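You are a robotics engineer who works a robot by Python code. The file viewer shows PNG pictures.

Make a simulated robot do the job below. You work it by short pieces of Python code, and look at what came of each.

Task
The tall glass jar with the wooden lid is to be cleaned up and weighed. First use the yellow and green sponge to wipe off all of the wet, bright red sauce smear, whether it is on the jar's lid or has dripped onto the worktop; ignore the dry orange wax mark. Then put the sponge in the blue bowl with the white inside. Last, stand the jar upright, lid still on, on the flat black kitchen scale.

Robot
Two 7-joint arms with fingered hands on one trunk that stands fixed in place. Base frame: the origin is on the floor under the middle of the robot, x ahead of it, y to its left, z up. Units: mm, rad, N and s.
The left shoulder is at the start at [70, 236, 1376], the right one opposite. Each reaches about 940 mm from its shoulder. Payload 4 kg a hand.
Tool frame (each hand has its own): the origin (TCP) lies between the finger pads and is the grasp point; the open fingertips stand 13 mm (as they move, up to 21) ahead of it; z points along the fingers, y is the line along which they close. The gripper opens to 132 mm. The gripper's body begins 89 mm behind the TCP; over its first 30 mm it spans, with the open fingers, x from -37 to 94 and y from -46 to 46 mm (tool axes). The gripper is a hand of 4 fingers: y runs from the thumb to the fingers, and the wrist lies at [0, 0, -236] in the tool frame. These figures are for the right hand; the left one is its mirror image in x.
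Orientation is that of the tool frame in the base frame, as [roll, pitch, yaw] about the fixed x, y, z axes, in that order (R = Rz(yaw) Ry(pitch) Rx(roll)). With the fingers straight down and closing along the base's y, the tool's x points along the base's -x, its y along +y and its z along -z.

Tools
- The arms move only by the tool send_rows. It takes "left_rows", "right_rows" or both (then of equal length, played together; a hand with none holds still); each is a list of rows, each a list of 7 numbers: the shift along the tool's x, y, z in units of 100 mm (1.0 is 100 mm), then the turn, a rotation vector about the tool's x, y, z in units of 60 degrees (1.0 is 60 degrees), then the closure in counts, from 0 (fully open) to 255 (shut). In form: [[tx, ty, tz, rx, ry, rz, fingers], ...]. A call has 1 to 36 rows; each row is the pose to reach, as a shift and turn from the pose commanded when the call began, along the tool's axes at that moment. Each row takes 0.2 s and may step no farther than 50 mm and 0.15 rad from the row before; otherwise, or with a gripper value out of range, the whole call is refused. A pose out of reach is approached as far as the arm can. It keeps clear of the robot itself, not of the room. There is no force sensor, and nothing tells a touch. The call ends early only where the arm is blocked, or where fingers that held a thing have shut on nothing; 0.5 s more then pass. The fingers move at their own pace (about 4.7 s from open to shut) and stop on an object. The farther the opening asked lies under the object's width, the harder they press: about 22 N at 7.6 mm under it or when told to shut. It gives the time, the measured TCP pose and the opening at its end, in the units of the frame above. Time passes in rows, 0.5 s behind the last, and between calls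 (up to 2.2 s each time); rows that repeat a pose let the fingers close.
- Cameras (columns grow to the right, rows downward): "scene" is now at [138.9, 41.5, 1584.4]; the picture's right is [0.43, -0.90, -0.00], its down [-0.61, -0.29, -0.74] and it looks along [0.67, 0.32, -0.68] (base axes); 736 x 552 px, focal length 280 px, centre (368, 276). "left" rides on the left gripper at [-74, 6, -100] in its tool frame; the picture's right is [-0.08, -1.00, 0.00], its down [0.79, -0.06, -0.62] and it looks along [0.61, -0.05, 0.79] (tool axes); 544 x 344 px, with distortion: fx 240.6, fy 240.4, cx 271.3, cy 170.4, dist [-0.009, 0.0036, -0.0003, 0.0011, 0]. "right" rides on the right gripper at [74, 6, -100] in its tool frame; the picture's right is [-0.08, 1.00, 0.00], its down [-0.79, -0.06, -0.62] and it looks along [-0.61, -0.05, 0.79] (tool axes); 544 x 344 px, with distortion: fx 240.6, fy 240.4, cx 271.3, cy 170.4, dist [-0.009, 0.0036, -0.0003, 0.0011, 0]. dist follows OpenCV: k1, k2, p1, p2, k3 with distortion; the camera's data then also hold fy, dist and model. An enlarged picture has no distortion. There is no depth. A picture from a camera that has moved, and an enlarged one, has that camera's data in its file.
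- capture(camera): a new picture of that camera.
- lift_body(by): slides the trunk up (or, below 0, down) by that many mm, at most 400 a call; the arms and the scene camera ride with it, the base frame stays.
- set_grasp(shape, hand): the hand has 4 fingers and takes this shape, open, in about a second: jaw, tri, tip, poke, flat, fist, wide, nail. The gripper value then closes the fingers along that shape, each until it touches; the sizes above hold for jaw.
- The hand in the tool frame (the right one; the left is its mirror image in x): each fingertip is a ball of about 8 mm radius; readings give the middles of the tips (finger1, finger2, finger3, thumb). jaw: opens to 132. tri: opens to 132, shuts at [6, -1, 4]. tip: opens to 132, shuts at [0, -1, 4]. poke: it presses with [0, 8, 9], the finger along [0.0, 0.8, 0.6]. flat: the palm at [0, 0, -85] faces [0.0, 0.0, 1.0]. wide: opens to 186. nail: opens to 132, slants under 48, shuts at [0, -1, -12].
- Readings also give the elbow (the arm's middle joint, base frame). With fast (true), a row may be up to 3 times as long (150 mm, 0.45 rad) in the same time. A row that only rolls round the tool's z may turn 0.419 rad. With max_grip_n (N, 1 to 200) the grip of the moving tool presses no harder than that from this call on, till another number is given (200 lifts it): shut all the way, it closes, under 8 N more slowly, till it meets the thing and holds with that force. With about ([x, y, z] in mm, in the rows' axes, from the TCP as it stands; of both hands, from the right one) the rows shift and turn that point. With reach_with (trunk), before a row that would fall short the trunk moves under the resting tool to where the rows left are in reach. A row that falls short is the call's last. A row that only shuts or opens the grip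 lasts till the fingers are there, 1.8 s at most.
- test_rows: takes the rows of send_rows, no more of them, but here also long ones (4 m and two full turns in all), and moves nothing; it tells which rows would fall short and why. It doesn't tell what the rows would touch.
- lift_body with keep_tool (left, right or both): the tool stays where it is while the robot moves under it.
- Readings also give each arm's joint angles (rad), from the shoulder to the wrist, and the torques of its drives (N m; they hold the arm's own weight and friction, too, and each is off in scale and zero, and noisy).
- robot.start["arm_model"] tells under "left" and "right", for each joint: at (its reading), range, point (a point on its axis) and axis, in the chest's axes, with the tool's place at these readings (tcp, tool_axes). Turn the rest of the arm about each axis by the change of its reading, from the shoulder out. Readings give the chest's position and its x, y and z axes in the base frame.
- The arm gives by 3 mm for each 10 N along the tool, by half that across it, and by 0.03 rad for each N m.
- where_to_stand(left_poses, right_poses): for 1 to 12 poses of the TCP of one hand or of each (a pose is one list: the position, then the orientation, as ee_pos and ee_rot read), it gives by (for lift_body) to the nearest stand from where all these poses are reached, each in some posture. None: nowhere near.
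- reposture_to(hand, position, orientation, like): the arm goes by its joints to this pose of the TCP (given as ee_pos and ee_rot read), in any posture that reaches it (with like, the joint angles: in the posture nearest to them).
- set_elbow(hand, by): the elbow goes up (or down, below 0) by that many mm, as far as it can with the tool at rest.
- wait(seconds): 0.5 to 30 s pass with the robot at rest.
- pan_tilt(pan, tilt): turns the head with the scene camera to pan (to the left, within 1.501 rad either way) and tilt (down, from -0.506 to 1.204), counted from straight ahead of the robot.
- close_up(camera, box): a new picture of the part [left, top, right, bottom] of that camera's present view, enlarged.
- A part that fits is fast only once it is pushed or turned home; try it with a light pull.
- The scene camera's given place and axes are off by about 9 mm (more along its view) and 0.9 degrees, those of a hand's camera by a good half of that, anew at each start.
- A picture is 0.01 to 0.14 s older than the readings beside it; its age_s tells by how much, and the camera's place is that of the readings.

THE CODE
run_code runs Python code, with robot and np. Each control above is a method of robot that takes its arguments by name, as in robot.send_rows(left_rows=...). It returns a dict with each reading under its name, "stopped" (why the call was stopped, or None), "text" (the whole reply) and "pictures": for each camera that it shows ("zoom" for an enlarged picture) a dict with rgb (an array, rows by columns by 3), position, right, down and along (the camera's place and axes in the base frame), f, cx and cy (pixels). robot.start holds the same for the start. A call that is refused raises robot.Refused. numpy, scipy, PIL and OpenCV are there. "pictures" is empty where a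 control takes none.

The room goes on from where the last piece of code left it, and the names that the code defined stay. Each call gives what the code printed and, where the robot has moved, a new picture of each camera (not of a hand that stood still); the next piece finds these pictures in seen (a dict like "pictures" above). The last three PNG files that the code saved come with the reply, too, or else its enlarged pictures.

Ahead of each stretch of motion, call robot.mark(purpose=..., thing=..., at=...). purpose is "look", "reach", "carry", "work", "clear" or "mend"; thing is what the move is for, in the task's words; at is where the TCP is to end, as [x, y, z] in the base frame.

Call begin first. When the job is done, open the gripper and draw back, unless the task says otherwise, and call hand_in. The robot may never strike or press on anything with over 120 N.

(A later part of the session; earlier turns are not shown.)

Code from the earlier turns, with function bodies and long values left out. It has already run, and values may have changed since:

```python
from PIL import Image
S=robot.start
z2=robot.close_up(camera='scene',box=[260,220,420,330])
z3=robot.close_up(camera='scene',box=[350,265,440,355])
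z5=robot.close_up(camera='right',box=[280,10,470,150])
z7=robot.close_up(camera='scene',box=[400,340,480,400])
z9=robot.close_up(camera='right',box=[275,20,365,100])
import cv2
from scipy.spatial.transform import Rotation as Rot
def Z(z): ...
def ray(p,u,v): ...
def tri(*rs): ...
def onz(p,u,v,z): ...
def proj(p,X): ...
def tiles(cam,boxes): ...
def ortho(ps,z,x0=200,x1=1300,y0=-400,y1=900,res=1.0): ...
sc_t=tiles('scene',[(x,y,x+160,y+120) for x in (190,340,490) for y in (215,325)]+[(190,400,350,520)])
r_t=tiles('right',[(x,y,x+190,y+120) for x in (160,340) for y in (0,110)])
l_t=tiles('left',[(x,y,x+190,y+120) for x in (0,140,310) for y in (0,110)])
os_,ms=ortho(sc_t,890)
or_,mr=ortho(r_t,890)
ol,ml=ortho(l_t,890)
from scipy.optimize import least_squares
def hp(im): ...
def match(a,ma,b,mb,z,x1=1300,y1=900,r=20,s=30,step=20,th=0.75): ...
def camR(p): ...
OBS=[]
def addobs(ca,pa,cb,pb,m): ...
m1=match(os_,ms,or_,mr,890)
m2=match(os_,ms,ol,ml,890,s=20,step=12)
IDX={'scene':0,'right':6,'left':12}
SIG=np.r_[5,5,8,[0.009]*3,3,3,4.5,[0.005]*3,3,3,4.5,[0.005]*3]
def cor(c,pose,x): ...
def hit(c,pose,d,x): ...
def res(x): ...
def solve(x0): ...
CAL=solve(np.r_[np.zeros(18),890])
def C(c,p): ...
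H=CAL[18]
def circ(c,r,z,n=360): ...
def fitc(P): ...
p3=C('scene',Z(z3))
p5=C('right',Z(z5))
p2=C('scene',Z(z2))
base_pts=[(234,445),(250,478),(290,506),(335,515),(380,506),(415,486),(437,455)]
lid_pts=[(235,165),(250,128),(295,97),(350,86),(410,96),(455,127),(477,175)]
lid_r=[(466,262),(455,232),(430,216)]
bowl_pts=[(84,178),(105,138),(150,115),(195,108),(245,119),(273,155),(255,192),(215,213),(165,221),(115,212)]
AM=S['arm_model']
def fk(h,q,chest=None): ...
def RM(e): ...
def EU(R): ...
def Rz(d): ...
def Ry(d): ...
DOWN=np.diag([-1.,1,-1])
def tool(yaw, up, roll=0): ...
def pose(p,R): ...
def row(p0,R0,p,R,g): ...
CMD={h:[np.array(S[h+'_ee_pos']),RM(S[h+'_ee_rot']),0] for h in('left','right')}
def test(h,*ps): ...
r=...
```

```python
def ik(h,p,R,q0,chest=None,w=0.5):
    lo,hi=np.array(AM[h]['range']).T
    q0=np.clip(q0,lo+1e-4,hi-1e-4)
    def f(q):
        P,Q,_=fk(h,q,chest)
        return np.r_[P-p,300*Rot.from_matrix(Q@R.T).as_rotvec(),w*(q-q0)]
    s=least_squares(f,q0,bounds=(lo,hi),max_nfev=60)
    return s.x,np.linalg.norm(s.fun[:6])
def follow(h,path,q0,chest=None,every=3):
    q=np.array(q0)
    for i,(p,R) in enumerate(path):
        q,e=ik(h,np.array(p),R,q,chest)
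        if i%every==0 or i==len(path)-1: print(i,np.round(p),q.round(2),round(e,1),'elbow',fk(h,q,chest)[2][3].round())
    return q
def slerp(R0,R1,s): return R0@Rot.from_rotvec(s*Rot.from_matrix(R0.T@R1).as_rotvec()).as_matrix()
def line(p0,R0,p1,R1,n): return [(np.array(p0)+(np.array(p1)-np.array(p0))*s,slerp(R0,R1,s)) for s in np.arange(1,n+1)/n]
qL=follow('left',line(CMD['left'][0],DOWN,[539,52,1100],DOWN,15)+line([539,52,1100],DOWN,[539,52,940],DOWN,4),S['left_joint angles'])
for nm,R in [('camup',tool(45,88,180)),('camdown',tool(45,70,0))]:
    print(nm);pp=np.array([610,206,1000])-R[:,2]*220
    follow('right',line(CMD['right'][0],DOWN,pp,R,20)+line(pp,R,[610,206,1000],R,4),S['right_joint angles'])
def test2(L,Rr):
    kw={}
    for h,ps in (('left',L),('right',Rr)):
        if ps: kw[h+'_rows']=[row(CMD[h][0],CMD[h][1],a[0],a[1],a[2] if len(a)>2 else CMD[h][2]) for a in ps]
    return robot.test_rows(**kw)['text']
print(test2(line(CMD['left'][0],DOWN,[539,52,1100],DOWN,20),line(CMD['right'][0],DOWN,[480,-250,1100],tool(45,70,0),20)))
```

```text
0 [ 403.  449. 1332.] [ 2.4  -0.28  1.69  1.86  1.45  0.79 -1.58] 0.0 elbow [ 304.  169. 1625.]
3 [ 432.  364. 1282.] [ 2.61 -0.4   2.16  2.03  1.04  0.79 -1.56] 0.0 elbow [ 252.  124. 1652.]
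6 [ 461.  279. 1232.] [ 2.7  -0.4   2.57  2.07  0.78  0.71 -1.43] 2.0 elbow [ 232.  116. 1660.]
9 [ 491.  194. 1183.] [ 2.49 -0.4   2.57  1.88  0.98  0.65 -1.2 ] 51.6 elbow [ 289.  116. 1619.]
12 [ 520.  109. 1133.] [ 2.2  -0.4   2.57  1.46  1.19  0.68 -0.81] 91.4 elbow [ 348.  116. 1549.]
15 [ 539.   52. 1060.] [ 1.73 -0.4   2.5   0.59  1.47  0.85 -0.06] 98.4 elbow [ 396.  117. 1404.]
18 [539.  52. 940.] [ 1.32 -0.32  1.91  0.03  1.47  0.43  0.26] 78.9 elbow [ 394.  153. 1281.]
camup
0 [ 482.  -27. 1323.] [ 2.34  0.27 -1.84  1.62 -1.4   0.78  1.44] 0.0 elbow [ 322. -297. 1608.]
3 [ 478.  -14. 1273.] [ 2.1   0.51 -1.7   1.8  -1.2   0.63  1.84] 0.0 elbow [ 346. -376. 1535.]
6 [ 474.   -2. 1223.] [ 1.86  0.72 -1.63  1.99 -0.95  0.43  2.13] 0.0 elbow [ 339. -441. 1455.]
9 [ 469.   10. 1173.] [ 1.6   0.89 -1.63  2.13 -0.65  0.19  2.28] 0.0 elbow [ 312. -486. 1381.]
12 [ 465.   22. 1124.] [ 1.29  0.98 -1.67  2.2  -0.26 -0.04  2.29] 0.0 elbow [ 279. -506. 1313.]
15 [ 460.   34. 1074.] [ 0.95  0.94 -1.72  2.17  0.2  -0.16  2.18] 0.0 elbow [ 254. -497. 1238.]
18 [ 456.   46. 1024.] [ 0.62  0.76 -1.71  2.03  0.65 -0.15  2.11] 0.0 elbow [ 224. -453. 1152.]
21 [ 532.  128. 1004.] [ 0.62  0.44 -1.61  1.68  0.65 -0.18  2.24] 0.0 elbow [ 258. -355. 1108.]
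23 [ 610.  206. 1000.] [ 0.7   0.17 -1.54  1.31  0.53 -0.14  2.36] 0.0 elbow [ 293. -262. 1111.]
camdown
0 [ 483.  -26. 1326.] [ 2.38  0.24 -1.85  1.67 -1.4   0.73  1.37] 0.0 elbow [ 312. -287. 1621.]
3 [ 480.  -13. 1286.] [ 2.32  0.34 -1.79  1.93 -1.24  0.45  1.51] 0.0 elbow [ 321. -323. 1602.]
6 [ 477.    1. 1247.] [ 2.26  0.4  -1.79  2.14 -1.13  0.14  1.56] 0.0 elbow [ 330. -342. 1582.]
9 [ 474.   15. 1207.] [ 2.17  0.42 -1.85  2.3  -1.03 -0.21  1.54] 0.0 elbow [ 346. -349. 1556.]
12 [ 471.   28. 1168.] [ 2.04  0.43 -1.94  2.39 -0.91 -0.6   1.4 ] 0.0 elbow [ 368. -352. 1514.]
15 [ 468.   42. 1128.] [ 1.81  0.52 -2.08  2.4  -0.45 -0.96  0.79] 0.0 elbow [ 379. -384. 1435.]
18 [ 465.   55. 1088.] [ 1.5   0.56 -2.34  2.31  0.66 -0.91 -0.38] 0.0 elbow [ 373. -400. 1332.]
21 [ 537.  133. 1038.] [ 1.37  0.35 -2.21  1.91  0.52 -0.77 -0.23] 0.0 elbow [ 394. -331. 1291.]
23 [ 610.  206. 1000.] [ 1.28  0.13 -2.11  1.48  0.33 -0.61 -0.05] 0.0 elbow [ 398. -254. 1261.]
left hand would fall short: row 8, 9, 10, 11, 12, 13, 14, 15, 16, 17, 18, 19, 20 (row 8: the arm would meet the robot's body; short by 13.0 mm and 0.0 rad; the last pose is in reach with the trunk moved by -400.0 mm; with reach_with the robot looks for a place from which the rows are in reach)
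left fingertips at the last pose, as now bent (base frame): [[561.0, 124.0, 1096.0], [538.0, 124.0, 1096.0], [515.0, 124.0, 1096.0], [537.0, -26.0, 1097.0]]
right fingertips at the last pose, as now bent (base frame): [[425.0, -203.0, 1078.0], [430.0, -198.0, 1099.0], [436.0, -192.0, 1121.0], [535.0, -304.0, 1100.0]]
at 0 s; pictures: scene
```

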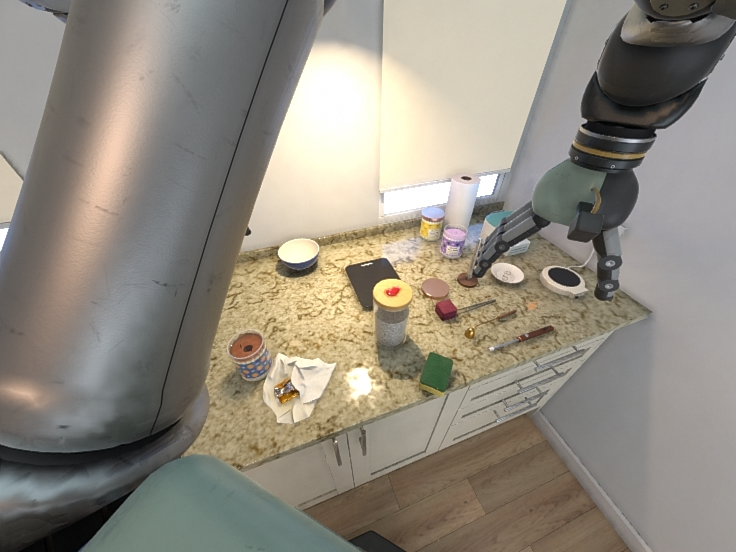

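```python
rng=np.random.default_rng(0)
def sols(h,p,R,dz=0,n=30):
    lo,hi=np.array(AM[h]['range']).T;out=[];ch=np.array(S['chest position'])+[0,0,dz]
    for k in range(n):
        q,e=ik(h,np.array(p,float),R,rng.uniform(lo,hi),ch,w=0.05)
        if e<1: out.append((q,fk(h,q,ch)[2][3],np.minimum(q-lo,hi-q).min()))
    out.sort(key=lambda a:a[0][2]);last=None
    print(h,p,dz)
    for q,e,m in out:
        if last is None or np.abs(q-last).max()>0.25: print('  ',q.round(2),e.round(),round(m,2));last=q
for dz in (0,-150):
    sols('left',[539,52,940],DOWN,dz)
    sols('left',[610,206,1120],DOWN,dz)
    sols('left',[773,625,990],tool(30,42),dz)
```

```text
left [539, 52, 940] 0
   [ 1.52  0.23 -1.9   1.42 -1.23  0.   -1.94] [ 413.  286. 1349.] 0.24
   [ 1.34  0.26 -1.6   1.36 -1.43 -0.2  -2.05] [ 404.  294. 1297.] 0.03
   [ 0.43 -0.04 -0.55  1.55  0.48 -1.99  1.65] [ 238.  205. 1073.] 0.02
   [ 0.38 -0.1  -0.42  1.57  0.17 -1.97  1.84] [ 225.  188. 1068.] 0.04
   [ 0.36 -0.18 -0.28  1.57 -0.16 -1.97  2.04] [ 216.  166. 1068.] 0.04
   [ 0.35 -0.26 -0.14  1.55 -0.49 -1.99  2.24] [ 214.  143. 1073.] 0.02
left [610, 206, 1120] 0
   [ 2.09  0.39 -2.33  1.46 -1.08  0.53 -2.12] [ 366.  346. 1522.] 0.24
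   [ 1.87  0.49 -1.92  1.37 -1.42  0.3  -2.29] [ 379.  372. 1461.] 0.04
left [773, 625, 990] 0
   [ 1.54  0.71 -2.39  0.7  -0.4   0.04 -2.24] [ 346.  445. 1345.] 0.17
   [ 1.39  0.77 -1.88  0.65 -0.55 -0.1  -2.62] [ 333.  456. 1318.] 0.38
   [ 1.21  0.79 -1.32  0.61 -0.62 -0.3  -3.  ] [ 321.  460. 1288.] 0.0
   [ 1.07  0.77 -0.92  0.62 -0.61 -0.46  3.  ] [ 313.  458. 1264.] 0.0
   [ 0.97  0.73 -0.65  0.64 -0.57 -0.58  2.79] [ 308.  454. 1245.] 0.21
   [ 0.84  0.63 -0.21  0.69 -0.43 -0.76  2.39] [ 303.  435. 1210.] 0.62
   [ 0.79  0.5   0.09  0.74 -0.23 -0.86  1.99] [ 307.  406. 1186.] 0.7
   [ 0.79  0.43  0.24  0.75 -0.08 -0.89  1.74] [ 314.  386. 1179.] 0.72
   [ 0.88  0.27  0.54  0.73  0.25 -0.85  1.19] [ 340.  346. 1186.] 0.68
   [ 0.95  0.22  0.71  0.7   0.4  -0.78  0.91] [ 356.  331. 1201.] 0.62
   [ 1.16  0.16  1.21  0.62  0.6  -0.51  0.31] [ 384.  320. 1252.] 0.56
   [ 1.27  0.17  1.5   0.61  0.62 -0.34  0.02] [ 392.  324. 1278.] 0.57
   [ 1.58  0.32  2.54  0.72  0.31  0.09 -0.99] [ 393.  362. 1352.] 0.02
left [539, 52, 940] -150
   [ 2.19  0.07 -2.41  1.68 -0.73  0.53 -1.57] [ 367.  239. 1408.] 0.15
   [ 1.74  0.28 -1.73  1.55 -1.46  0.17 -1.88] [ 407.  302. 1279.] 0.01
left [610, 206, 1120] -150
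   [ 2.43  0.23 -2.57  1.4  -1.    0.93 -2.13] [ 313.  298. 1468.] 0.0
   [ 2.24  0.35 -2.17  1.26 -1.47  0.69 -2.38] [ 344.  330. 1420.] 0.0
   [ 2.32 -0.4   2.37  1.3   1.35  0.77 -0.7 ] [ 324.  120. 1435.] 0.0
left [773, 625, 990] -150
   [ 1.65  0.89 -1.76  0.84 -0.85 -0.21 -2.7 ] [ 311.  486. 1241.] 0.3
   [ 1.52  0.9  -1.45  0.81 -0.91 -0.35 -2.86] [ 309.  489. 1218.] 0.14
   [ 1.19  0.84 -0.67  0.8  -0.92 -0.72  3.  ] [ 307.  481. 1158.] 0.0
   [ 1.05  0.76 -0.31  0.84 -0.84 -0.93  2.74] [ 309.  468. 1124.] 0.27
   [-1.1   2.57  0.06  0.99 -0.25  0.23 -1.82] [ 344.  424. 1332.] 0.0
   [ 0.91  0.57  0.12  0.95 -0.49 -1.17  2.18] [ 317.  427. 1073.] 0.82
   [-1.11  2.5   0.23  0.98 -0.37  0.19 -1.97] [ 336.  439. 1323.] 0.04
   [ 0.91  0.4   0.3   1.    0.08 -1.24  1.52] [ 337.  378. 1055.] 0.77
   [ 0.97  0.31  0.38  0.97  0.4  -1.2   1.14] [ 355.  354. 1065.] 0.71
   [ 1.07  0.23  0.52  0.9   0.68 -1.08  0.76] [ 376.  330. 1090.] 0.63
   [ 1.25  0.14  0.85  0.81  0.9  -0.81  0.31] [ 399.  309. 1140.] 0.54
   [ 1.78  0.15  2.06  0.91  0.67  0.03 -0.71] [ 404.  315. 1281.] 0.51
   [ 1.91  0.24  2.39  0.96  0.44  0.17 -1.02] [ 391.  338. 1314.] 0.17
at 0 s; pictures: none, as the robot has not moved
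```

```python
RJ=tool(45,88,180)
print(Rot.from_matrix(DOWN.T@RJ).as_rotvec(degrees=True))
pRw=np.array([400,-230,1060.])
n=30
Rpath=line(CMD['right'][0],CMD['right'][1],pRw,tool(35,85,180),n)
follow('right',Rpath,S['right_joint angles'],every=5)
print(test2(None,Rpath).split('\n')[0])
def lpath(tiltmax,yawtot,head,pend,bulge=(0,0,0)):
    out=[]
    for s in np.arange(1,n+1)/n:
        p=CMD['left'][0]*(1-s)+np.array(pend)*s+np.array(bulge)*np.sin(np.pi*s)
        T=Rz(head)@Ry(-tiltmax*np.sin(np.pi*s))@Rz(-head)
        out.append((p,T@Rz(yawtot*s)@DOWN))
    return out
import time
for yawtot in (-180,180):
  for tm in (35,60):
    for head in (0,-40):
        t0=time.time()
        print(yawtot,tm,head,test2(lpath(tm,yawtot,head,[520,60,1120],(40,40,0)),Rpath).split('\n')[0],round(time.time()-t0,1))
```

```text
[-98.829  40.936 102.341]
0 [ 481.  -37. 1330.] [ 2.37  0.27 -1.85  1.63 -1.42  0.79  1.39] 0.0 elbow [ 315. -299. 1615.]
5 [ 467.  -71. 1283.] [ 2.16  0.67 -1.72  1.92 -1.22  0.64  1.82] 0.0 elbow [ 314. -427. 1535.]
10 [ 453. -104. 1237.] [ 1.96  1.06 -1.69  2.16 -0.96  0.48  2.1 ] 0.0 elbow [ 253. -523. 1448.]
15 [ 439. -137. 1190.] [ 1.75  1.41 -1.77  2.32 -0.63  0.33  2.2 ] 0.0 elbow [ 155. -573. 1386.]
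20 [ 425. -170. 1144.] [ 1.53  1.65 -1.99  2.38 -0.17  0.24  2.19] 0.0 elbow [  72. -584. 1364.]
25 [ 411. -203. 1097.] [ 1.32  1.64 -2.31  2.34  0.44  0.22  2.22] 0.0 elbow [  64. -583. 1356.]
29 [ 400. -230. 1060.] [ 1.06  1.41 -2.46  2.25  1.05  0.17  2.35] 0.0 elbow [ 123. -575. 1318.]
every row is in reach
-180 35 0 left hand would fall short: row 12, 13, 14, 15, 16, 17, 18, 19, 20, 21, 22, 23, 24, 25, 26, 27, 28, 29, 30 (row 12: joint 7 at its end (1 is at the shoulder); short by 18.0 mm and 0.122 rad; the last pose is in reach with the trunk moved by -150.0 mm; with reach_with the robot looks for a place from which the rows are in reach) 2.1
-180 35 -40 left hand would fall short: row 13, 14, 15, 16, 17, 18, 19, 20, 21, 22, 23, 24, 25, 26, 27, 28, 29, 30 (row 13: joint 5, 7 at its end (1 is at the shoulder); short by 11.0 mm and 0.087 rad; the last pose is in reach with the trunk moved by -150.0 mm; with reach_with the robot looks for a place from which the rows are in reach) 2.4
-180 60 0 left hand would fall short: row 9, 10, 11, 12, 13, 14, 15, 16, 17, 18, 19, 20, 21, 22, 23, 24, 25, 26, 27, 28, 29, 30 (row 9: the arm would meet the robot's body; short by 11.0 mm and 0.087 rad; the last pose is in reach with the trunk moved by -150.0 mm; with reach_with the robot looks for a place from which the rows are in reach) 2.9
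-180 60 -40 left hand would fall short: row 11, 12, 13, 14, 15, 16, 17, 18, 19, 20, 21, 22, 23, 24, 25, 26, 27, 28, 29, 30 (row 11: joint 5, 7 at its end (1 is at the shoulder); short by 18.0 mm and 0.14 rad; the last pose is in reach with the trunk moved by -150.0 mm; with reach_with the robot looks for a place from which the rows are in reach) 2.4
180 35 0 left hand would fall short: row 15, 16, 17, 18, 19, 20, 21, 22, 23, 24, 25, 26, 27, 28, 29, 30 (row 15: the arm would meet the robot's body; short by 6.0 mm and 0.035 rad; the last pose is in reach with the trunk moved by -150.0 mm; with reach_with the robot looks for a place from which the rows are in reach) 1.2
180 35 -40 left hand would fall short: row 21, 22, 23, 24, 25, 26, 27, 28, 29, 30 (row 21: the arm would meet the robot's body; short by 9.0 mm and 0.052 rad; the last pose is in reach with the trunk moved by -150.0 mm; with reach_with the robot looks for a place from which the rows are in reach) 1.3
180 60 0 left hand would fall short: row 9, 10, 11, 12, 13, 14, 15, 16, 17, 18, 19, 20, 21, 22, 23, 24, 25, 26, 27, 28, 29, 30 (row 9: the arm would meet the robot's body; short by 8.0 mm and 0.07 rad; the last pose is in reach with the trunk moved by -150.0 mm; with reach_with the robot looks for a place from which the rows are in reach) 1.3
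180 60 -40 left hand would fall short: row 23, 24, 25, 26, 27, 28, 29, 30 (row 23: the arm would meet the robot's body; short by 4.0 mm and 0.035 rad; the last pose is in reach with the trunk moved by -150.0 mm; with reach_with the robot looks for a place from which the rows are in reach) 1.6
at 0 s; pictures: scene
```

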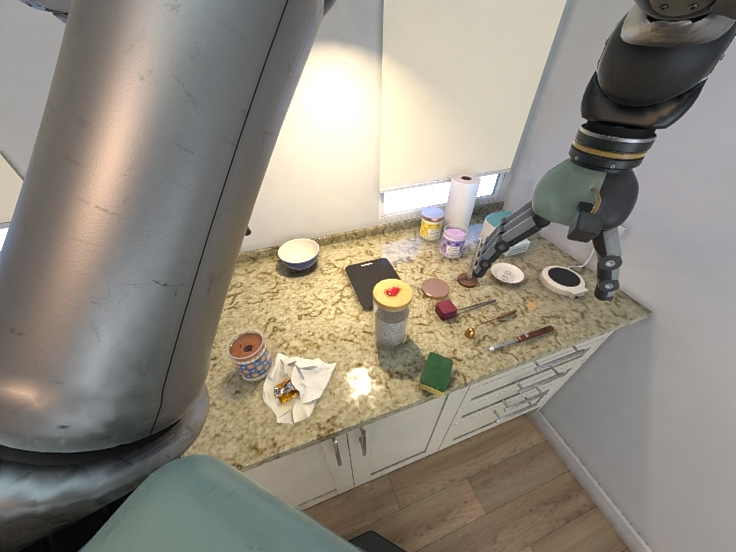

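```python
from scipy.interpolate import CubicSpline
from scipy.spatial.transform import RotationSpline
def ease(n,a=0.25):
    t=(np.arange(n)+0.5)/n;v=np.minimum(1,np.minimum(t,1-t)/a);return np.cumsum(v)/v.sum()
def path(h,wps,n=None,g=None,step=32,rstep=0.1,start=None):
    st=start or CMD[h]
    P=np.array([st[0]]+[w[0] for w in wps],float);Rs=[st[1]]+[w[1] for w in wps]
    d=[max(np.linalg.norm(P[i+1]-P[i])/step,Rot.from_matrix(Rs[i].T@Rs[i+1]).magnitude()/rstep,1e-3) for i in range(len(wps))]
    T=np.r_[0,np.cumsum(d)]
    if n is None:n=max(3,int(np.ceil(T[-1]*1.1))+1)
    cs=CubicSpline(T,P,bc_type='natural');rs=RotationSpline(T,Rot.from_matrix(np.array(Rs)))
    g0=st[2];g=g0 if g is None else g
    return [(cs(s*T[-1]),rs(s*T[-1]).as_matrix(),g0+(g-g0)*min(1,s*1.3)) for s in ease(n)]
LAST=S
def rep(r,hs):
    global LAST;LAST=r
    print('t',r['time_s'],'stopped',r['stopped'],'chest',r['chest position'])
    for h in hs:
        print(h,r[h+'_ee_pos'],'err',np.array(r[h+'_ee_pos'])-CMD[h][0],'rot err',Rot.from_matrix(RM(r[h+'_ee_rot'])@CMD[h][1].T).as_rotvec(),'w',r[h+'_width'])
        print('  q',r[h+'_joint angles'],'tau',r[h+'_joint torques'],'elbow',r[h+'_elbow']);print('  tips',r[h+'_fingertips'])
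def go(L=None,Rr=None,**kw):
    hs=[]
    for h,ps in (('left',L),('right',Rr)):
        if ps: kw[h+'_rows']=[row(CMD[h][0],CMD[h][1],a[0],a[1],round(a[2]) if len(a)>2 else CMD[h][2]) for a in ps];hs.append(h)
    r=robot.send_rows(**kw)
    for h,ps in (('left',L),('right',Rr)):
        if ps: a=ps[-1];CMD[h]=[np.array(a[0],float),a[1],round(a[2]) if len(a)>2 else CMD[h][2]]
    rep(r,hs)
    extra={k:v for k,v in r.items() if k not in S}
    if extra:print(extra)
    if r['stopped']:print(r['text'])
    return r
JAR=np.array([610,206.]);RJ=tool(55,78,0)
pW=np.array([520,-190,1080.]);RW=tool(55,50,0)
P1=path('right',[(pW,RW)])
P2=path('right',[(np.r_[JAR,1022]-RJ[:,2]*130,RJ),(np.r_[JAR,1022],RJ)],start=[pW,RW,0])
print(len(P1),len(P2))
follow('right',[a[:2] for a in P1+P2],S['right_joint angles'])
print(test2(None,P1+P2))
DL=tool(0,0,180)
sols('left',[530,70,1200],DL);sols('left',[539,52,940],DL);sols('left',[773,625,990],tool(30,42,180),-100)
```

```text
16 16
0 [ 484.  -32. 1336.] [ 2.4   0.2  -1.88  1.59 -1.45  0.8   1.3 ] 0.0 elbow [ 310. -276. 1626.]
3 [ 490.  -57. 1296.] [ 2.35  0.4  -1.85  1.85 -1.3   0.57  1.33] 0.0 elbow [ 312. -342. 1603.]
6 [ 499.  -97. 1231.] [ 2.25  0.68 -1.91  2.15 -1.1   0.22  1.15] 0.0 elbow [ 300. -431. 1550.]
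9 [ 508. -137. 1166.] [ 2.1   0.99 -2.03  2.28 -0.86 -0.07  0.67] 0.0 elbow [ 260. -511. 1472.]
12 [ 517. -175. 1104.] [ 1.9   1.25 -2.16  2.22 -0.49 -0.07  0.01] 0.0 elbow [ 201. -557. 1403.]
15 [ 520. -190. 1080.] [ 1.82  1.3  -2.2   2.15 -0.34  0.02 -0.22] 0.0 elbow [ 187. -563. 1387.]
18 [ 516. -148. 1077.] [ 1.74  1.24 -2.21  2.19 -0.2  -0.07 -0.22] 0.0 elbow [ 208. -555. 1381.]
21 [ 509.  -42. 1069.] [ 1.48  1.   -2.17  2.19  0.21 -0.27 -0.34] 0.0 elbow [ 276. -514. 1339.]
24 [ 522.   60. 1057.] [ 1.25  0.7  -2.1   2.01  0.5  -0.35 -0.47] 0.0 elbow [ 334. -437. 1273.]
27 [ 567.  151. 1037.] [ 1.18  0.42 -2.01  1.71  0.49 -0.34 -0.39] 0.0 elbow [ 368. -350. 1238.]
30 [ 607.  203. 1023.] [ 1.16  0.25 -1.96  1.46  0.42 -0.29 -0.3 ] 0.0 elbow [ 379. -292. 1227.]
31 [ 610.  206. 1022.] [ 1.15  0.23 -1.96  1.44  0.41 -0.29 -0.3 ] 0.0 elbow [ 380. -287. 1226.]
every row is in reach
right fingertips at the last pose, as now bent (base frame): [[548.0, 245.0, 999.0], [550.0, 249.0, 1021.0], [553.0, 253.0, 1044.0], [672.0, 163.0, 1022.0]]
left [530, 70, 1200] 0
   [ 2.23  0.25 -2.1   1.68 -1.16  0.6   1.37] [ 349.  296. 1575.] 0.3
   [ 2.03  0.31 -1.81  1.61 -1.47  0.43  1.27] [ 377.  314. 1521.] 0.0
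left [539, 52, 940] 0
   [ 1.62  0.19 -2.06  1.45 -1.1   0.1   1.27] [ 416.  275. 1379.] 0.37
   [ 1.32  0.26 -1.57  1.35 -1.45 -0.22  1.08] [ 402.  294. 1292.] 0.01
   [ 0.45 -0.03 -0.58  1.54  0.55 -1.99 -1.54] [ 242.  209. 1075.] 0.01
   [ 0.4  -0.08 -0.46  1.57  0.27 -1.97 -1.36] [ 228.  194. 1069.] 0.03
   [ 0.35 -0.27 -0.12  1.55 -0.53 -1.99 -0.87] [ 214.  140. 1074.] 0.02
left [773, 625, 990] -100
   [ 1.72  0.83 -2.18  0.86 -0.65 -0.05  0.69] [ 322.  475. 1296.] 0.38
   [ 1.55  0.88 -1.75  0.81 -0.76 -0.21  0.44] [ 314.  484. 1266.] 0.7
   [ 1.31  0.88 -1.17  0.78 -0.83 -0.45  0.12] [ 307.  486. 1225.] 0.64
   [ 1.11  0.83 -0.7   0.79 -0.82 -0.67 -0.16] [ 303.  479. 1188.] 0.65
   [ 1.    0.77 -0.41  0.82 -0.76 -0.82 -0.38] [ 302.  469. 1161.] 0.71
   [ 0.91  0.69 -0.15  0.86 -0.65 -0.95 -0.62] [ 303.  453. 1135.] 0.82
   [ 0.84  0.54  0.14  0.93 -0.36 -1.09 -1.07] [ 310.  417. 1101.] 0.89
   [ 0.83  0.46  0.24  0.95 -0.16 -1.13 -1.33] [ 318.  396. 1092.] 0.86
   [ 0.9   0.31  0.41  0.94  0.28 -1.11 -1.89] [ 343.  354. 1095.] 0.71
   [ 1.01  0.21  0.59  0.88  0.58 -1.   -2.32] [ 368.  326. 1120.] 0.61
   [ 1.58  0.12  1.83  0.83  0.73 -0.15  2.69] [ 410.  309. 1272.] 0.31
   [1.85 0.3  2.57 0.94 0.3  0.15 1.99] [ 390.  355. 1341.] 0.0
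at 0 s; pictures: scene
```

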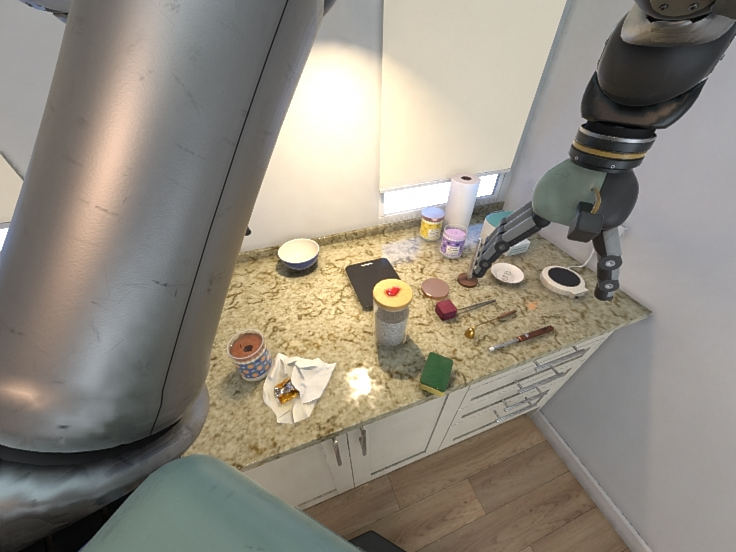

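```python
pW=np.array([510,-170,1085.])
robot.mark(purpose='reach',thing='tall glass jar with the wooden lid',at=pW.tolist())
r=go(Rr=path('right',[(pW,RW)]))
```

```text
t 4.5 stopped None chest [3.7, -1.0, 1375.9]
right [511.5, -173.6, 1085.3] err [ 1.5 -3.6  0.3] rot err [-0.001 -0.002 -0.003] w 132.0
  q [1.765, 1.311, -2.119, 2.218, -0.38, -0.045, -0.194] tau [11.45, -3.66, 9.72, 1.98, 1.71, -0.03, 0.02] elbow [188.0, -562.4, 1383.6]
  tips [[24.2, 74.0, 4.5], [-0.8, 74.0, 4.8], [-22.6, 73.3, 5.3], [0.3, -75.3, 3.5]]
{"right joints allow a turn about the tool's z of": [3.142, -2.793]}
at 4 s; pictures: scene, right
```

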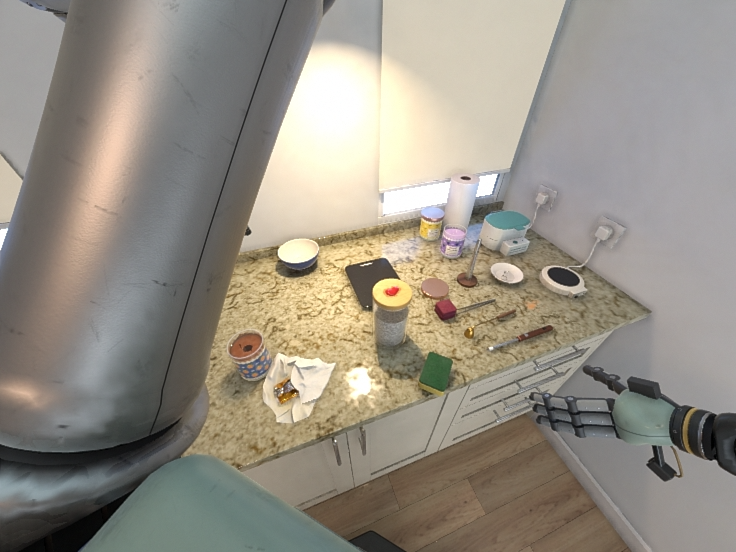

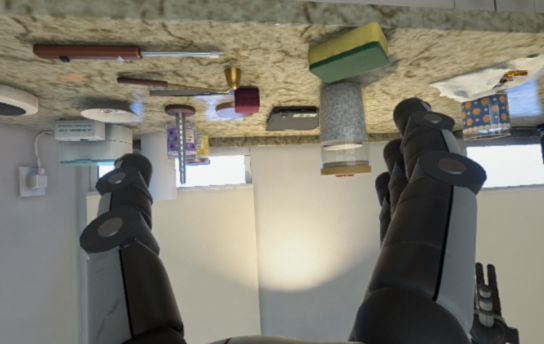

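```python
ra=Z(robot.close_up(camera='right',box=[260,70,430,180]))
rb=Z(robot.close_up(camera='right',box=[295,15,405,90]))
rc=Z(robot.close_up(camera='right',box=[255,85,345,141]))
rd=Z(robot.close_up(camera='right',box=[300,130,390,186]))
r_t2=tiles('right',[(x,0,x+170,108) for x in (0,130,260,374)]+[(200,60,370,168)])
im=np.vstack([np.hstack([ra['rgb'],rb['rgb']]),np.hstack([rc['rgb'],rd['rgb']])]);print(ra['rgb'].shape)
Image.fromarray(im).save('a.png')
o2,m2_=ortho([C('right',p) for p in r_t2],H);Image.fromarray(o2).save('b.png')
```

```text
(346, 544, 3)
at 4 s; pictures: a.png, b.png
```

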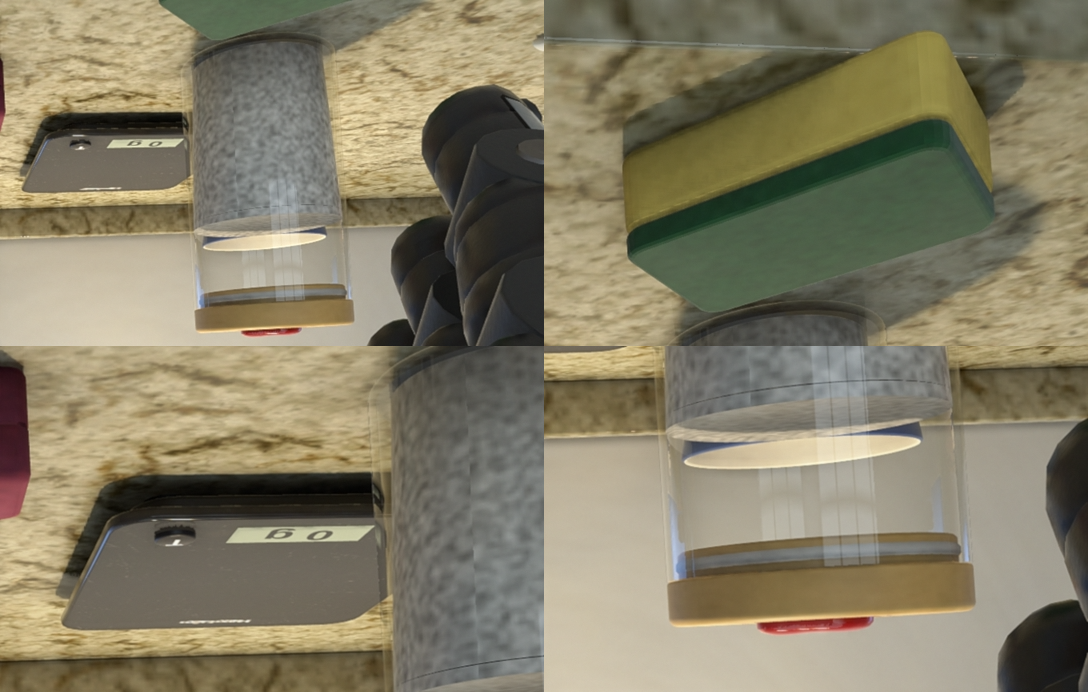

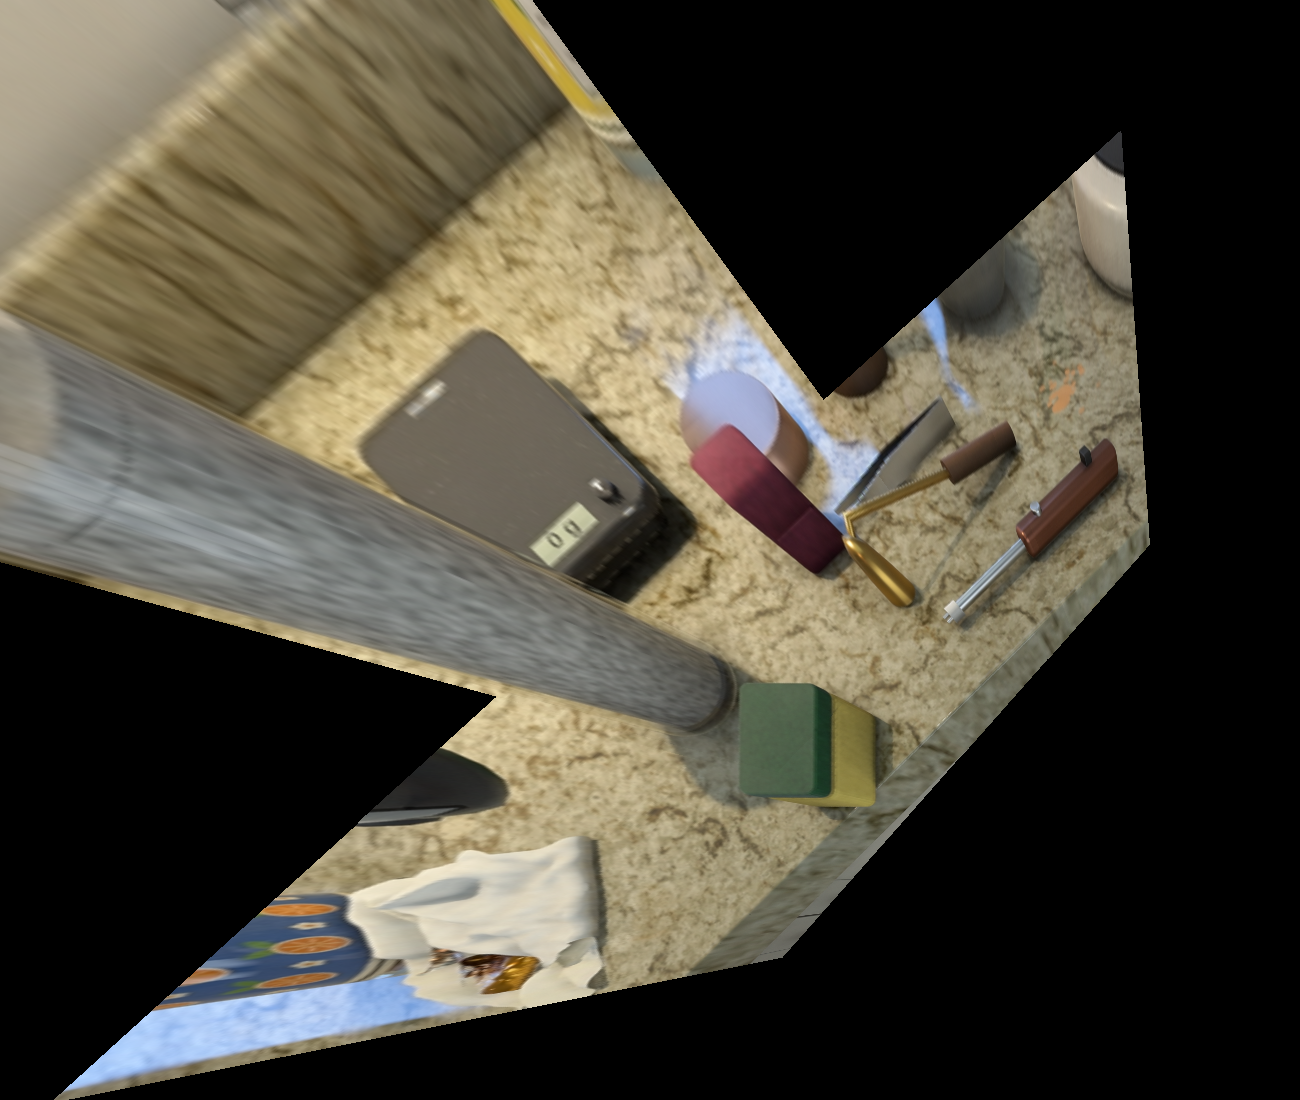

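```python
def addview(c,ts,cref='scene',tref=None,s=20,step=12,th=0.75,**kw):
    tref=tref or sc_t
    A=[C(cref,p) for p in tref];B=[C(c,p) for p in ts]
    a,ma=ortho(A,CAL[18]);b,mb=ortho(B,CAL[18])
    m=match(a,ma,b,mb,CAL[18],s=s,step=step,th=th)
    if len(m)>250:m=m[rng.choice(len(m),250,replace=False)]
    print('matches',len(m),np.median(m[:,3:]-m[:,:3],axis=0))
    da=(m[:,:3]-A[0]['position'])@camR(A[0]);db=(m[:,3:]-B[0]['position'])@camR(B[0])
    OBS.append((cref,(np.array(tref[0]['position']),camR(tref[0])),da,c,(np.array(ts[0]['position']),camR(ts[0])),db))
addview('right',r_t2,s=30,th=0.7)
CAL=solve(CAL);H=CAL[18]
def measure():
    sp=[tri(ray(C('scene',Z(z7)),*a),ray(C('right',Z(z9)),*b))[0] for a,b in [((277,103),(311,293)),((497,187),(178,299)),((412,485),(177,80)),((178,388),(329,70))]]
    print('sponge',np.array(sp),np.mean(sp,0))
    p3=C('scene',Z(z3));p5=C('right',Z(z5));pd=C('right',rd)
    print('base',fitc([onz(p3,u,v,CAL[18]+2) for u,v in base_pts]))
    print('blob',tri(ray(p3,354,163),ray(pd,815-544,623-346)))
    print('lid centre',tri(ray(p3,356,167),ray(pd,822-544,619-346)))
measure()
```

```text
matches 250 [-0.324  2.542  0.   ]
[[-12.261  -5.899  -1.872   0.524   0.202   0.393]
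 [  0.078   1.094  -7.116   0.475   0.631  -0.243]
 [  0.034   2.645   1.357   0.128   0.457   0.156]] h 913.191385153087 +- 1.5477361257505788
scene right 560 [0.171 0.278 0.505 1.069]
scene left 147 [0.199 0.391 0.596 1.106]
scene right 250 [0.177 0.306 0.47  0.912]
sponge [[585.624  85.121 943.076]
 [583.947  21.152 944.404]
 [489.883  21.451 942.735]
 [489.763  84.98  943.823]] [537.305  53.176 943.51 ]
base (array([610.212, 209.732,  49.873]), np.float64(0.964529399399936))
blob (array([ 610.374,  209.619, 1092.544]), [0.7, 0.7])
lid centre (array([ 608.098,  208.321, 1091.859]), [0.1, 0.1])
at 4 s; pictures: none, as the robot has not moved
```

```python
robot.mark(purpose='reach',thing='yellow and green sponge',at=[537,53,942])
pA=np.array([530,65,1200.])
try:
    r=robot.reposture_to(hand='left',position=pA.tolist(),orientation=EU(DL).tolist(),like=[2.23,0.25,-2.1,1.68,-1.16,0.6,1.37])
    CMD['left']=[pA,DL,0];rep(r,['left','right']);print(r['text'][:300])
except robot.Refused as e: print('refused',e)
```

```text
refused it found no way there; nothing moved
at 4 s; pictures: scene
```

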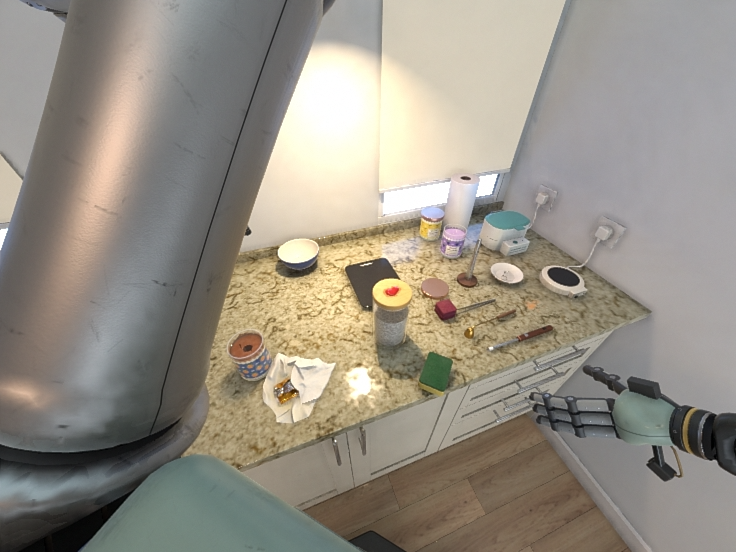

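```python
def fkv(h,Q,chest=None):
    m=AM[h];N=len(Q);R=np.tile(np.eye(3),(N,1,1));t=np.zeros((N,3));pts=[]
    for i in range(7):
        p=np.array(m['point'][i]);a=np.array(m['axis'][i]);a=a/np.linalg.norm(a)
        pts.append(R@p+t)
        Ri=Rot.from_rotvec(np.outer(Q[:,i]-m['at'][i],a)).as_matrix()
        t=np.einsum('nij,nj->ni',R,p-Ri@p)+t;R=R@Ri
    c=np.array(S['chest position'] if chest is None else chest);Rc=np.array(S['chest axes']).T
    return (R@np.array(m['tcp'])+t)@Rc.T+c,Rc@R@np.array(m['tool_axes']).T,np.array(pts).transpose(1,0,2)@Rc.T+c
def geo(h,q0,q1,N=13,wc=1/100,wr=1.0,zmin=1160):
    lo,hi=np.array(AM[h]['range']).T;lo=lo+0.12;hi=hi-0.12
    Q0=np.clip(np.linspace(q0,q1,N)[1:-1],lo+1e-3,hi-1e-3)
    def f(x):
        Q=np.vstack([q0,x.reshape(-1,7),q1]);P,R,_=fkv(h,Q)
        return np.r_[np.diff(Q,axis=0).ravel(),wc*np.diff(P,axis=0).ravel(),wr*0.707*np.diff(R,axis=0).ravel(),np.maximum(0,zmin-P[:,2])/20]
    s=least_squares(f,Q0.ravel(),bounds=(np.tile(lo,N-2),np.tile(hi,N-2)),max_nfev=80)
    return np.vstack([q0,s.x.reshape(-1,7),q1])
q0=np.array(LAST['left_joint angles']);q1,_=ik('left',np.array([535,55,1160.]),DL,np.array([2.23,0.25,-2.1,1.68,-1.16,0.6,1.37]))
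CAND={}
for wc,wr in ((1/100,1),(1/250,1),(1/500,0.5)):
    Q=geo('left',q0,q1,wc=wc,wr=wr);P,R,pts=fkv('left',Q)
    for q,p,r_,e in zip(Q,P,R,pts[:,3]):print(q.round(2),p.round(),r_[:,2].round(2),e.round())
    Qf=CubicSpline(np.linspace(0,1,len(Q)),Q)(np.linspace(0,1,37)[1:]);P,R,_=fkv('left',Qf)
    CAND[wc]=[(p,Rot.from_matrix(r_).as_matrix()) for p,r_ in zip(P,R)]
    print(test2(CAND[wc],None).split('\n')[0])
```

```text
[ 2.43 -0.21  1.66  1.81  1.46  0.84 -1.61] [ 389.  476. 1351.] [ 0. -0. -1.] [ 297.  194. 1637.]
[ 2.1  -0.28  1.5   1.65  1.35  0.67 -1.46] [ 446.  542. 1330.] [-0.1   0.35 -0.93] [ 364.  169. 1551.]
[ 1.68 -0.28  1.17  1.49  1.35  0.45 -1.24] [ 500.  595. 1310.] [-0.17  0.66 -0.74] [ 408.  167. 1425.]
[ 1.02 -0.28  0.51  1.58  1.35  0.18 -0.97] [ 545.  577. 1297.] [-0.07  0.96 -0.29] [ 371.  154. 1222.]
[ 0.59 -0.13  0.05  1.72  1.34  0.03 -0.73] [ 575.  517. 1280.] [0.18 0.98 0.03] [ 287.  192. 1108.]
[ 0.29  0.2  -0.32  1.84  1.28 -0.09 -0.46] [ 600.  454. 1262.] [0.51 0.8  0.31] [ 196.  295. 1057.]
[ 0.17  0.63 -0.61  1.92  1.17 -0.16 -0.16] [ 620.  387. 1243.] [0.8  0.42 0.43] [ 145.  427. 1095.]
[ 0.28  1.06 -0.9   2.    0.94 -0.18  0.15] [ 631.  322. 1223.] [ 0.94 -0.06  0.33] [ 140.  528. 1199.]
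[ 0.64  1.33 -1.18  2.06  0.5  -0.11  0.44] [ 629.  261. 1205.] [ 0.9  -0.44  0.06] [ 146.  566. 1293.]
[ 1.11  1.35 -1.41  2.06 -0.04  0.    0.67] [ 617.  205. 1188.] [ 0.72 -0.65 -0.25] [ 167.  568. 1333.]
[ 1.58  1.17 -1.65  1.99 -0.55  0.13  0.91] [ 597.  151. 1174.] [ 0.45 -0.69 -0.57] [ 233.  544. 1375.]
[ 1.95  0.77 -1.9   1.84 -0.92  0.3   1.17] [ 570.  101. 1165.] [ 0.16 -0.45 -0.88] [ 325.  455. 1467.]
[ 2.15  0.21 -2.11  1.65 -1.12  0.53  1.41] [ 535.   55. 1160.] [-0.  0. -1.] [ 366.  282. 1553.]
left hand would fall short: row 9, 32 (row 9: the arm would meet the robot's body; short by 13.0 mm and 0.087 rad; another posture of the arm reaches the last pose; with reach_with the robot looks for a place from which the rows are in reach)
[ 2.43 -0.21  1.66  1.81  1.46  0.84 -1.61] [ 389.  476. 1351.] [ 0. -0. -1.] [ 297.  194. 1637.]
[ 2.13 -0.28  1.59  1.56  1.35  0.53 -1.47] [ 520.  518. 1326.] [ 0.09  0.31 -0.95] [ 359.  170. 1558.]
[ 1.82 -0.28  1.36  1.29  1.31  0.22 -1.28] [ 638.  535. 1302.] [ 0.22  0.51 -0.83] [ 399.  169. 1468.]
[ 1.52 -0.28  1.05  1.09  1.16 -0.05 -1.06] [ 745.  524. 1277.] [ 0.39  0.65 -0.65] [ 411.  166. 1375.]
[ 1.24 -0.25  0.7   0.99  0.91 -0.25 -0.79] [ 833.  484. 1252.] [ 0.6   0.67 -0.44] [ 400.  171. 1289.]
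[ 1.02 -0.11  0.32  0.93  0.6  -0.39 -0.49] [ 898.  434. 1230.] [ 0.8   0.54 -0.26] [ 381.  209. 1222.]
[ 0.91  0.11 -0.06  0.91  0.25 -0.46 -0.16] [ 935.  373. 1210.] [ 0.94  0.3  -0.18] [ 362.  272. 1190.]
[ 0.94  0.35 -0.44  0.95 -0.11 -0.44  0.19] [ 939.  308. 1192.] [ 0.97  0.02 -0.22] [ 353.  341. 1204.]
[ 1.1   0.53 -0.83  1.03 -0.45 -0.34  0.5 ] [ 908.  244. 1176.] [ 0.9  -0.23 -0.38] [ 356.  392. 1254.]
[ 1.35  0.62 -1.22  1.15 -0.74 -0.18  0.76] [ 845.  184. 1165.] [ 0.72 -0.37 -0.59] [ 364.  414. 1322.]
[ 1.64  0.59 -1.59  1.3  -0.96  0.02  0.99] [ 758.  130. 1160.] [ 0.47 -0.37 -0.8 ] [ 374.  404. 1398.]
[ 1.92  0.45 -1.9   1.47 -1.1   0.26  1.21] [ 653.   86. 1160.] [ 0.22 -0.24 -0.95] [ 379.  360. 1479.]
[ 2.15  0.21 -2.11  1.65 -1.12  0.53  1.41] [ 535.   55. 1160.] [-0.  0. -1.] [ 366.  282. 1553.]
left hand would fall short: row 26, 27, 28, 29, 30, 31, 32, 33, 34, 35, 36 (row 26: joint 2, 7 at its end (1 is at the shoulder); short by 11.0 mm and 0.035 rad; another posture of the arm reaches the last pose; with reach_with the robot looks for a place from which the rows are in reach)
[ 2.43 -0.21  1.66  1.81  1.46  0.84 -1.61] [ 389.  476. 1351.] [ 0. -0. -1.] [ 297.  194. 1637.]
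[ 2.19 -0.28  1.43  1.54  1.35  0.64 -1.39] [ 475.  558. 1412.] [ 0.04  0.46 -0.89] [ 346.  169. 1578.]
[ 1.93 -0.28  1.17  1.3   1.19  0.47 -1.15] [ 568.  607. 1477.] [ 0.09  0.8  -0.6 ] [ 385.  167. 1508.]
[ 1.67 -0.28  0.86  1.13  0.99  0.34 -0.9 ] [ 672.  587. 1541.] [ 0.21  0.96 -0.18] [ 406.  162. 1430.]
[ 1.45 -0.21  0.53  1.01  0.76  0.25 -0.64] [ 768.  527. 1589.] [0.39 0.89 0.24] [ 413.  180. 1361.]
[ 1.29 -0.06  0.19  0.93  0.51  0.19 -0.38] [ 844.  438. 1613.] [0.57 0.6  0.55] [ 411.  222. 1309.]
[ 1.22  0.14 -0.16  0.9   0.25  0.15 -0.11] [ 895.  332. 1607.] [0.72 0.17 0.67] [ 404.  279. 1289.]
[ 1.26  0.33 -0.52  0.92 -0.02  0.15  0.15] [ 913.  225. 1568.] [ 0.8  -0.27  0.54] [ 395.  335. 1302.]
[ 1.4   0.48 -0.88  0.99 -0.29  0.18  0.41] [ 895.  132. 1501.] [ 0.77 -0.6   0.22] [ 387.  375. 1341.]
[ 1.59  0.55 -1.23  1.11 -0.54  0.23  0.66] [ 843.   62. 1415.] [ 0.65 -0.74 -0.18] [ 381.  391. 1392.]
[ 1.8   0.53 -1.56  1.25 -0.78  0.31  0.91] [ 760.   20. 1323.] [ 0.45 -0.68 -0.57] [ 377.  383. 1448.]
[ 2.    0.41 -1.86  1.44 -0.97  0.4   1.16] [ 654.   15. 1234.] [ 0.22 -0.42 -0.88] [ 374.  347. 1505.]
[ 2.15  0.21 -2.11  1.65 -1.12  0.53  1.41] [ 535.   55. 1160.] [-0.  0. -1.] [ 366.  282. 1553.]
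left hand would fall short: row 28 (row 28: the arm is stretched; short by 26.0 mm and 4.049 rad; another posture of the arm reaches the last pose; with reach_with the robot looks for a place from which the rows are in reach)
at 4 s; pictures: scene
```

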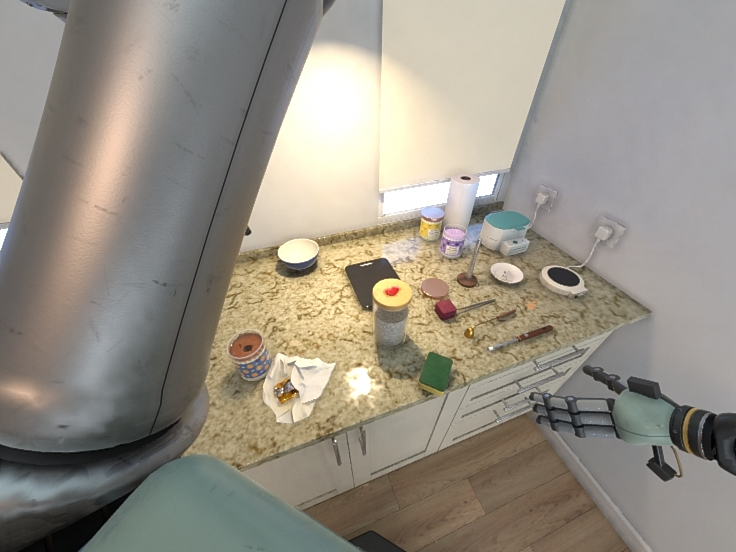

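```python
def rows(h,ps):
    p0,R0,g0=CMD[h];out=[];last=np.zeros(3)
    for a in ps:
        v=Rot.from_matrix(R0.T@a[1]).as_rotvec();n=np.linalg.norm(v)
        if n>1e-6:
            w=v*(1-2*np.pi/n)
            if np.linalg.norm(w-last)<np.linalg.norm(v-last):v=w
        last=v
        out.append([float(x) for x in np.r_[R0.T@(np.array(a[0])-p0)/100,v/(np.pi/3),round(a[2]) if len(a)>2 else g0]])
    return out
def test2(L,Rr=None):
    return robot.test_rows(**{h+'_rows':rows(h,ps) for h,ps in (('left',L),('right',Rr)) if ps})['text']
def go(L=None,Rr=None,**kw):
    hs=[]
    for h,ps in (('left',L),('right',Rr)):
        if ps: kw[h+'_rows']=rows(h,ps);hs.append(h)
    r=robot.send_rows(**kw)
    for h,ps in (('left',L),('right',Rr)):
        if ps: a=ps[-1];CMD[h]=[np.array(a[0],float),a[1],round(a[2]) if len(a)>2 else CMD[h][2]]
    rep(r,hs)
    extra={k:v for k,v in r.items() if k not in S and 'allow' not in k}
    if extra:print(extra)
    if r['stopped']:print(r['text'])
    return r
def geo(h,q0,q1,N=13,wc=1/100,wr=1.0,zmin=1160,j2min=-0.28,j5max=1.35):
    lo,hi=np.array(AM[h]['range']).T;lo=lo+0.12;hi=hi-0.12;lo[1]=j2min;hi[4]=j5max
    Q0=np.clip(np.linspace(q0,q1,N)[1:-1],lo+1e-3,hi-1e-3)
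    def f(x):
        Q=np.vstack([q0,x.reshape(-1,7),q1]);P,R,_=fkv(h,Q)
        return np.r_[np.diff(Q,axis=0).ravel(),wc*np.diff(P,axis=0).ravel(),wr*0.707*np.diff(R,axis=0).ravel(),np.maximum(0,zmin-P[:,2])/20]
    s=least_squares(f,Q0.ravel(),bounds=(np.tile(lo,N-2),np.tile(hi,N-2)),max_nfev=80)
    return np.vstack([q0,s.x.reshape(-1,7),q1])
def steps(h,ps):
    a=[CMD[h]]+list(ps)
    return max(np.linalg.norm(np.array(y[0])-x[0]) for x,y in zip(a,a[1:])).round(1),round(max(Rot.from_matrix(x[1].T@y[1]).magnitude() for x,y in zip(a,a[1:])),3)
CAND={};QS={}
for wc in (110,140,170,200):
  for j2 in (-0.15,0.0):
    Q=geo('left',q0,q1,wc=1/wc,j2min=j2,j5max=1.3)
    ss=np.linspace(0,1,37)
    Qf=CubicSpline(np.linspace(0,1,len(Q)),Q)(ss);P,R,pts=fkv('left',Qf)
    P=P+np.outer(1-ss,CMD['left'][0]-P[0])
    CAND[wc,j2]=[(p,Rot.from_matrix(r_).as_matrix()) for p,r_ in zip(P[1:],R[1:])];QS[wc,j2]=Qf
    print(wc,j2,steps('left',CAND[wc,j2]),P.max(0).round(),pts[:,3,2].min().round(),test2(CAND[wc,j2]).split('\n')[0][:260])
```

```text
110 -0.15 (np.float64(32.8), 0.243) [ 662.  586. 1348.] 1081.0 every row is in reach
110 0.0 (np.float64(35.1), 0.272) [ 665.  577. 1348.] 1118.0 every row is in reach
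140 -0.15 (np.float64(45.4), 0.144) [ 776.  613. 1348.] 1095.0 left hand would fall short: row 13, 18, 19, 20, 21, 22, 23, 24, 25, 26, 27, 28, 29, 30, 31, 32, 33, 34, 35, 36 (row 13: the arm would meet the robot's body; short by 7.0 mm and 0.035 rad; another posture of the arm reaches the last pose; with reach_with the ro
140 0.0 (np.float64(52.4), 0.144) [ 801.  631. 1348.] 1125.0 left hand would fall short: row 19, 23, 24, 25, 26, 27, 28, 29, 30, 31, 32, 33, 34, 35, 36 (row 19: the arm would meet the robot's body; short by 28.0 mm and 0.14 rad; another posture of the arm reaches the last pose; with reach_with the robot looks for a plac
170 -0.15 (np.float64(48.7), 0.141) [ 845.  595. 1348.] 1124.0 left hand would fall short: row 23, 24, 25, 26, 27, 28, 29, 30, 31, 32, 33, 34, 35, 36 (row 23: the arm would meet the robot's body; short by 18.0 mm and 0.087 rad; another posture of the arm reaches the last pose; with reach_with the robot looks for a place f
170 0.0 (np.float64(56.1), 0.139) [ 894.  599. 1348.] 1180.0 left hand would fall short: row 25, 26, 27, 28, 29, 30, 31, 32, 33, 34, 35, 36 (row 25: joint 2, 7 at its end (1 is at the shoulder); short by 11.0 mm and 0.035 rad; another posture of the arm reaches the last pose; with reach_with the robot looks for a place 
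200 -0.15 (np.float64(53.3), 0.136) [ 910.  579. 1348.] 1168.0 left hand would fall short: row 25, 26, 27, 28, 29, 30, 31, 32, 33, 34, 35, 36 (row 25: joint 2, 7 at its end (1 is at the shoulder); short by 8.0 mm and 0.035 rad; another posture of the arm reaches the last pose; with reach_with the robot looks for a place f
200 0.0 (np.float64(61.2), 0.132) [ 935.  594. 1348.] 1224.0 left hand would fall short: row 32, 33, 34, 35, 36 (row 32: joint 6 at its end (1 is at the shoulder); short by 15.0 mm and 0.035 rad; another posture of the arm reaches the last pose; with reach_with the robot looks for a place from which the rows are in reac
at 4 s; pictures: scene
```

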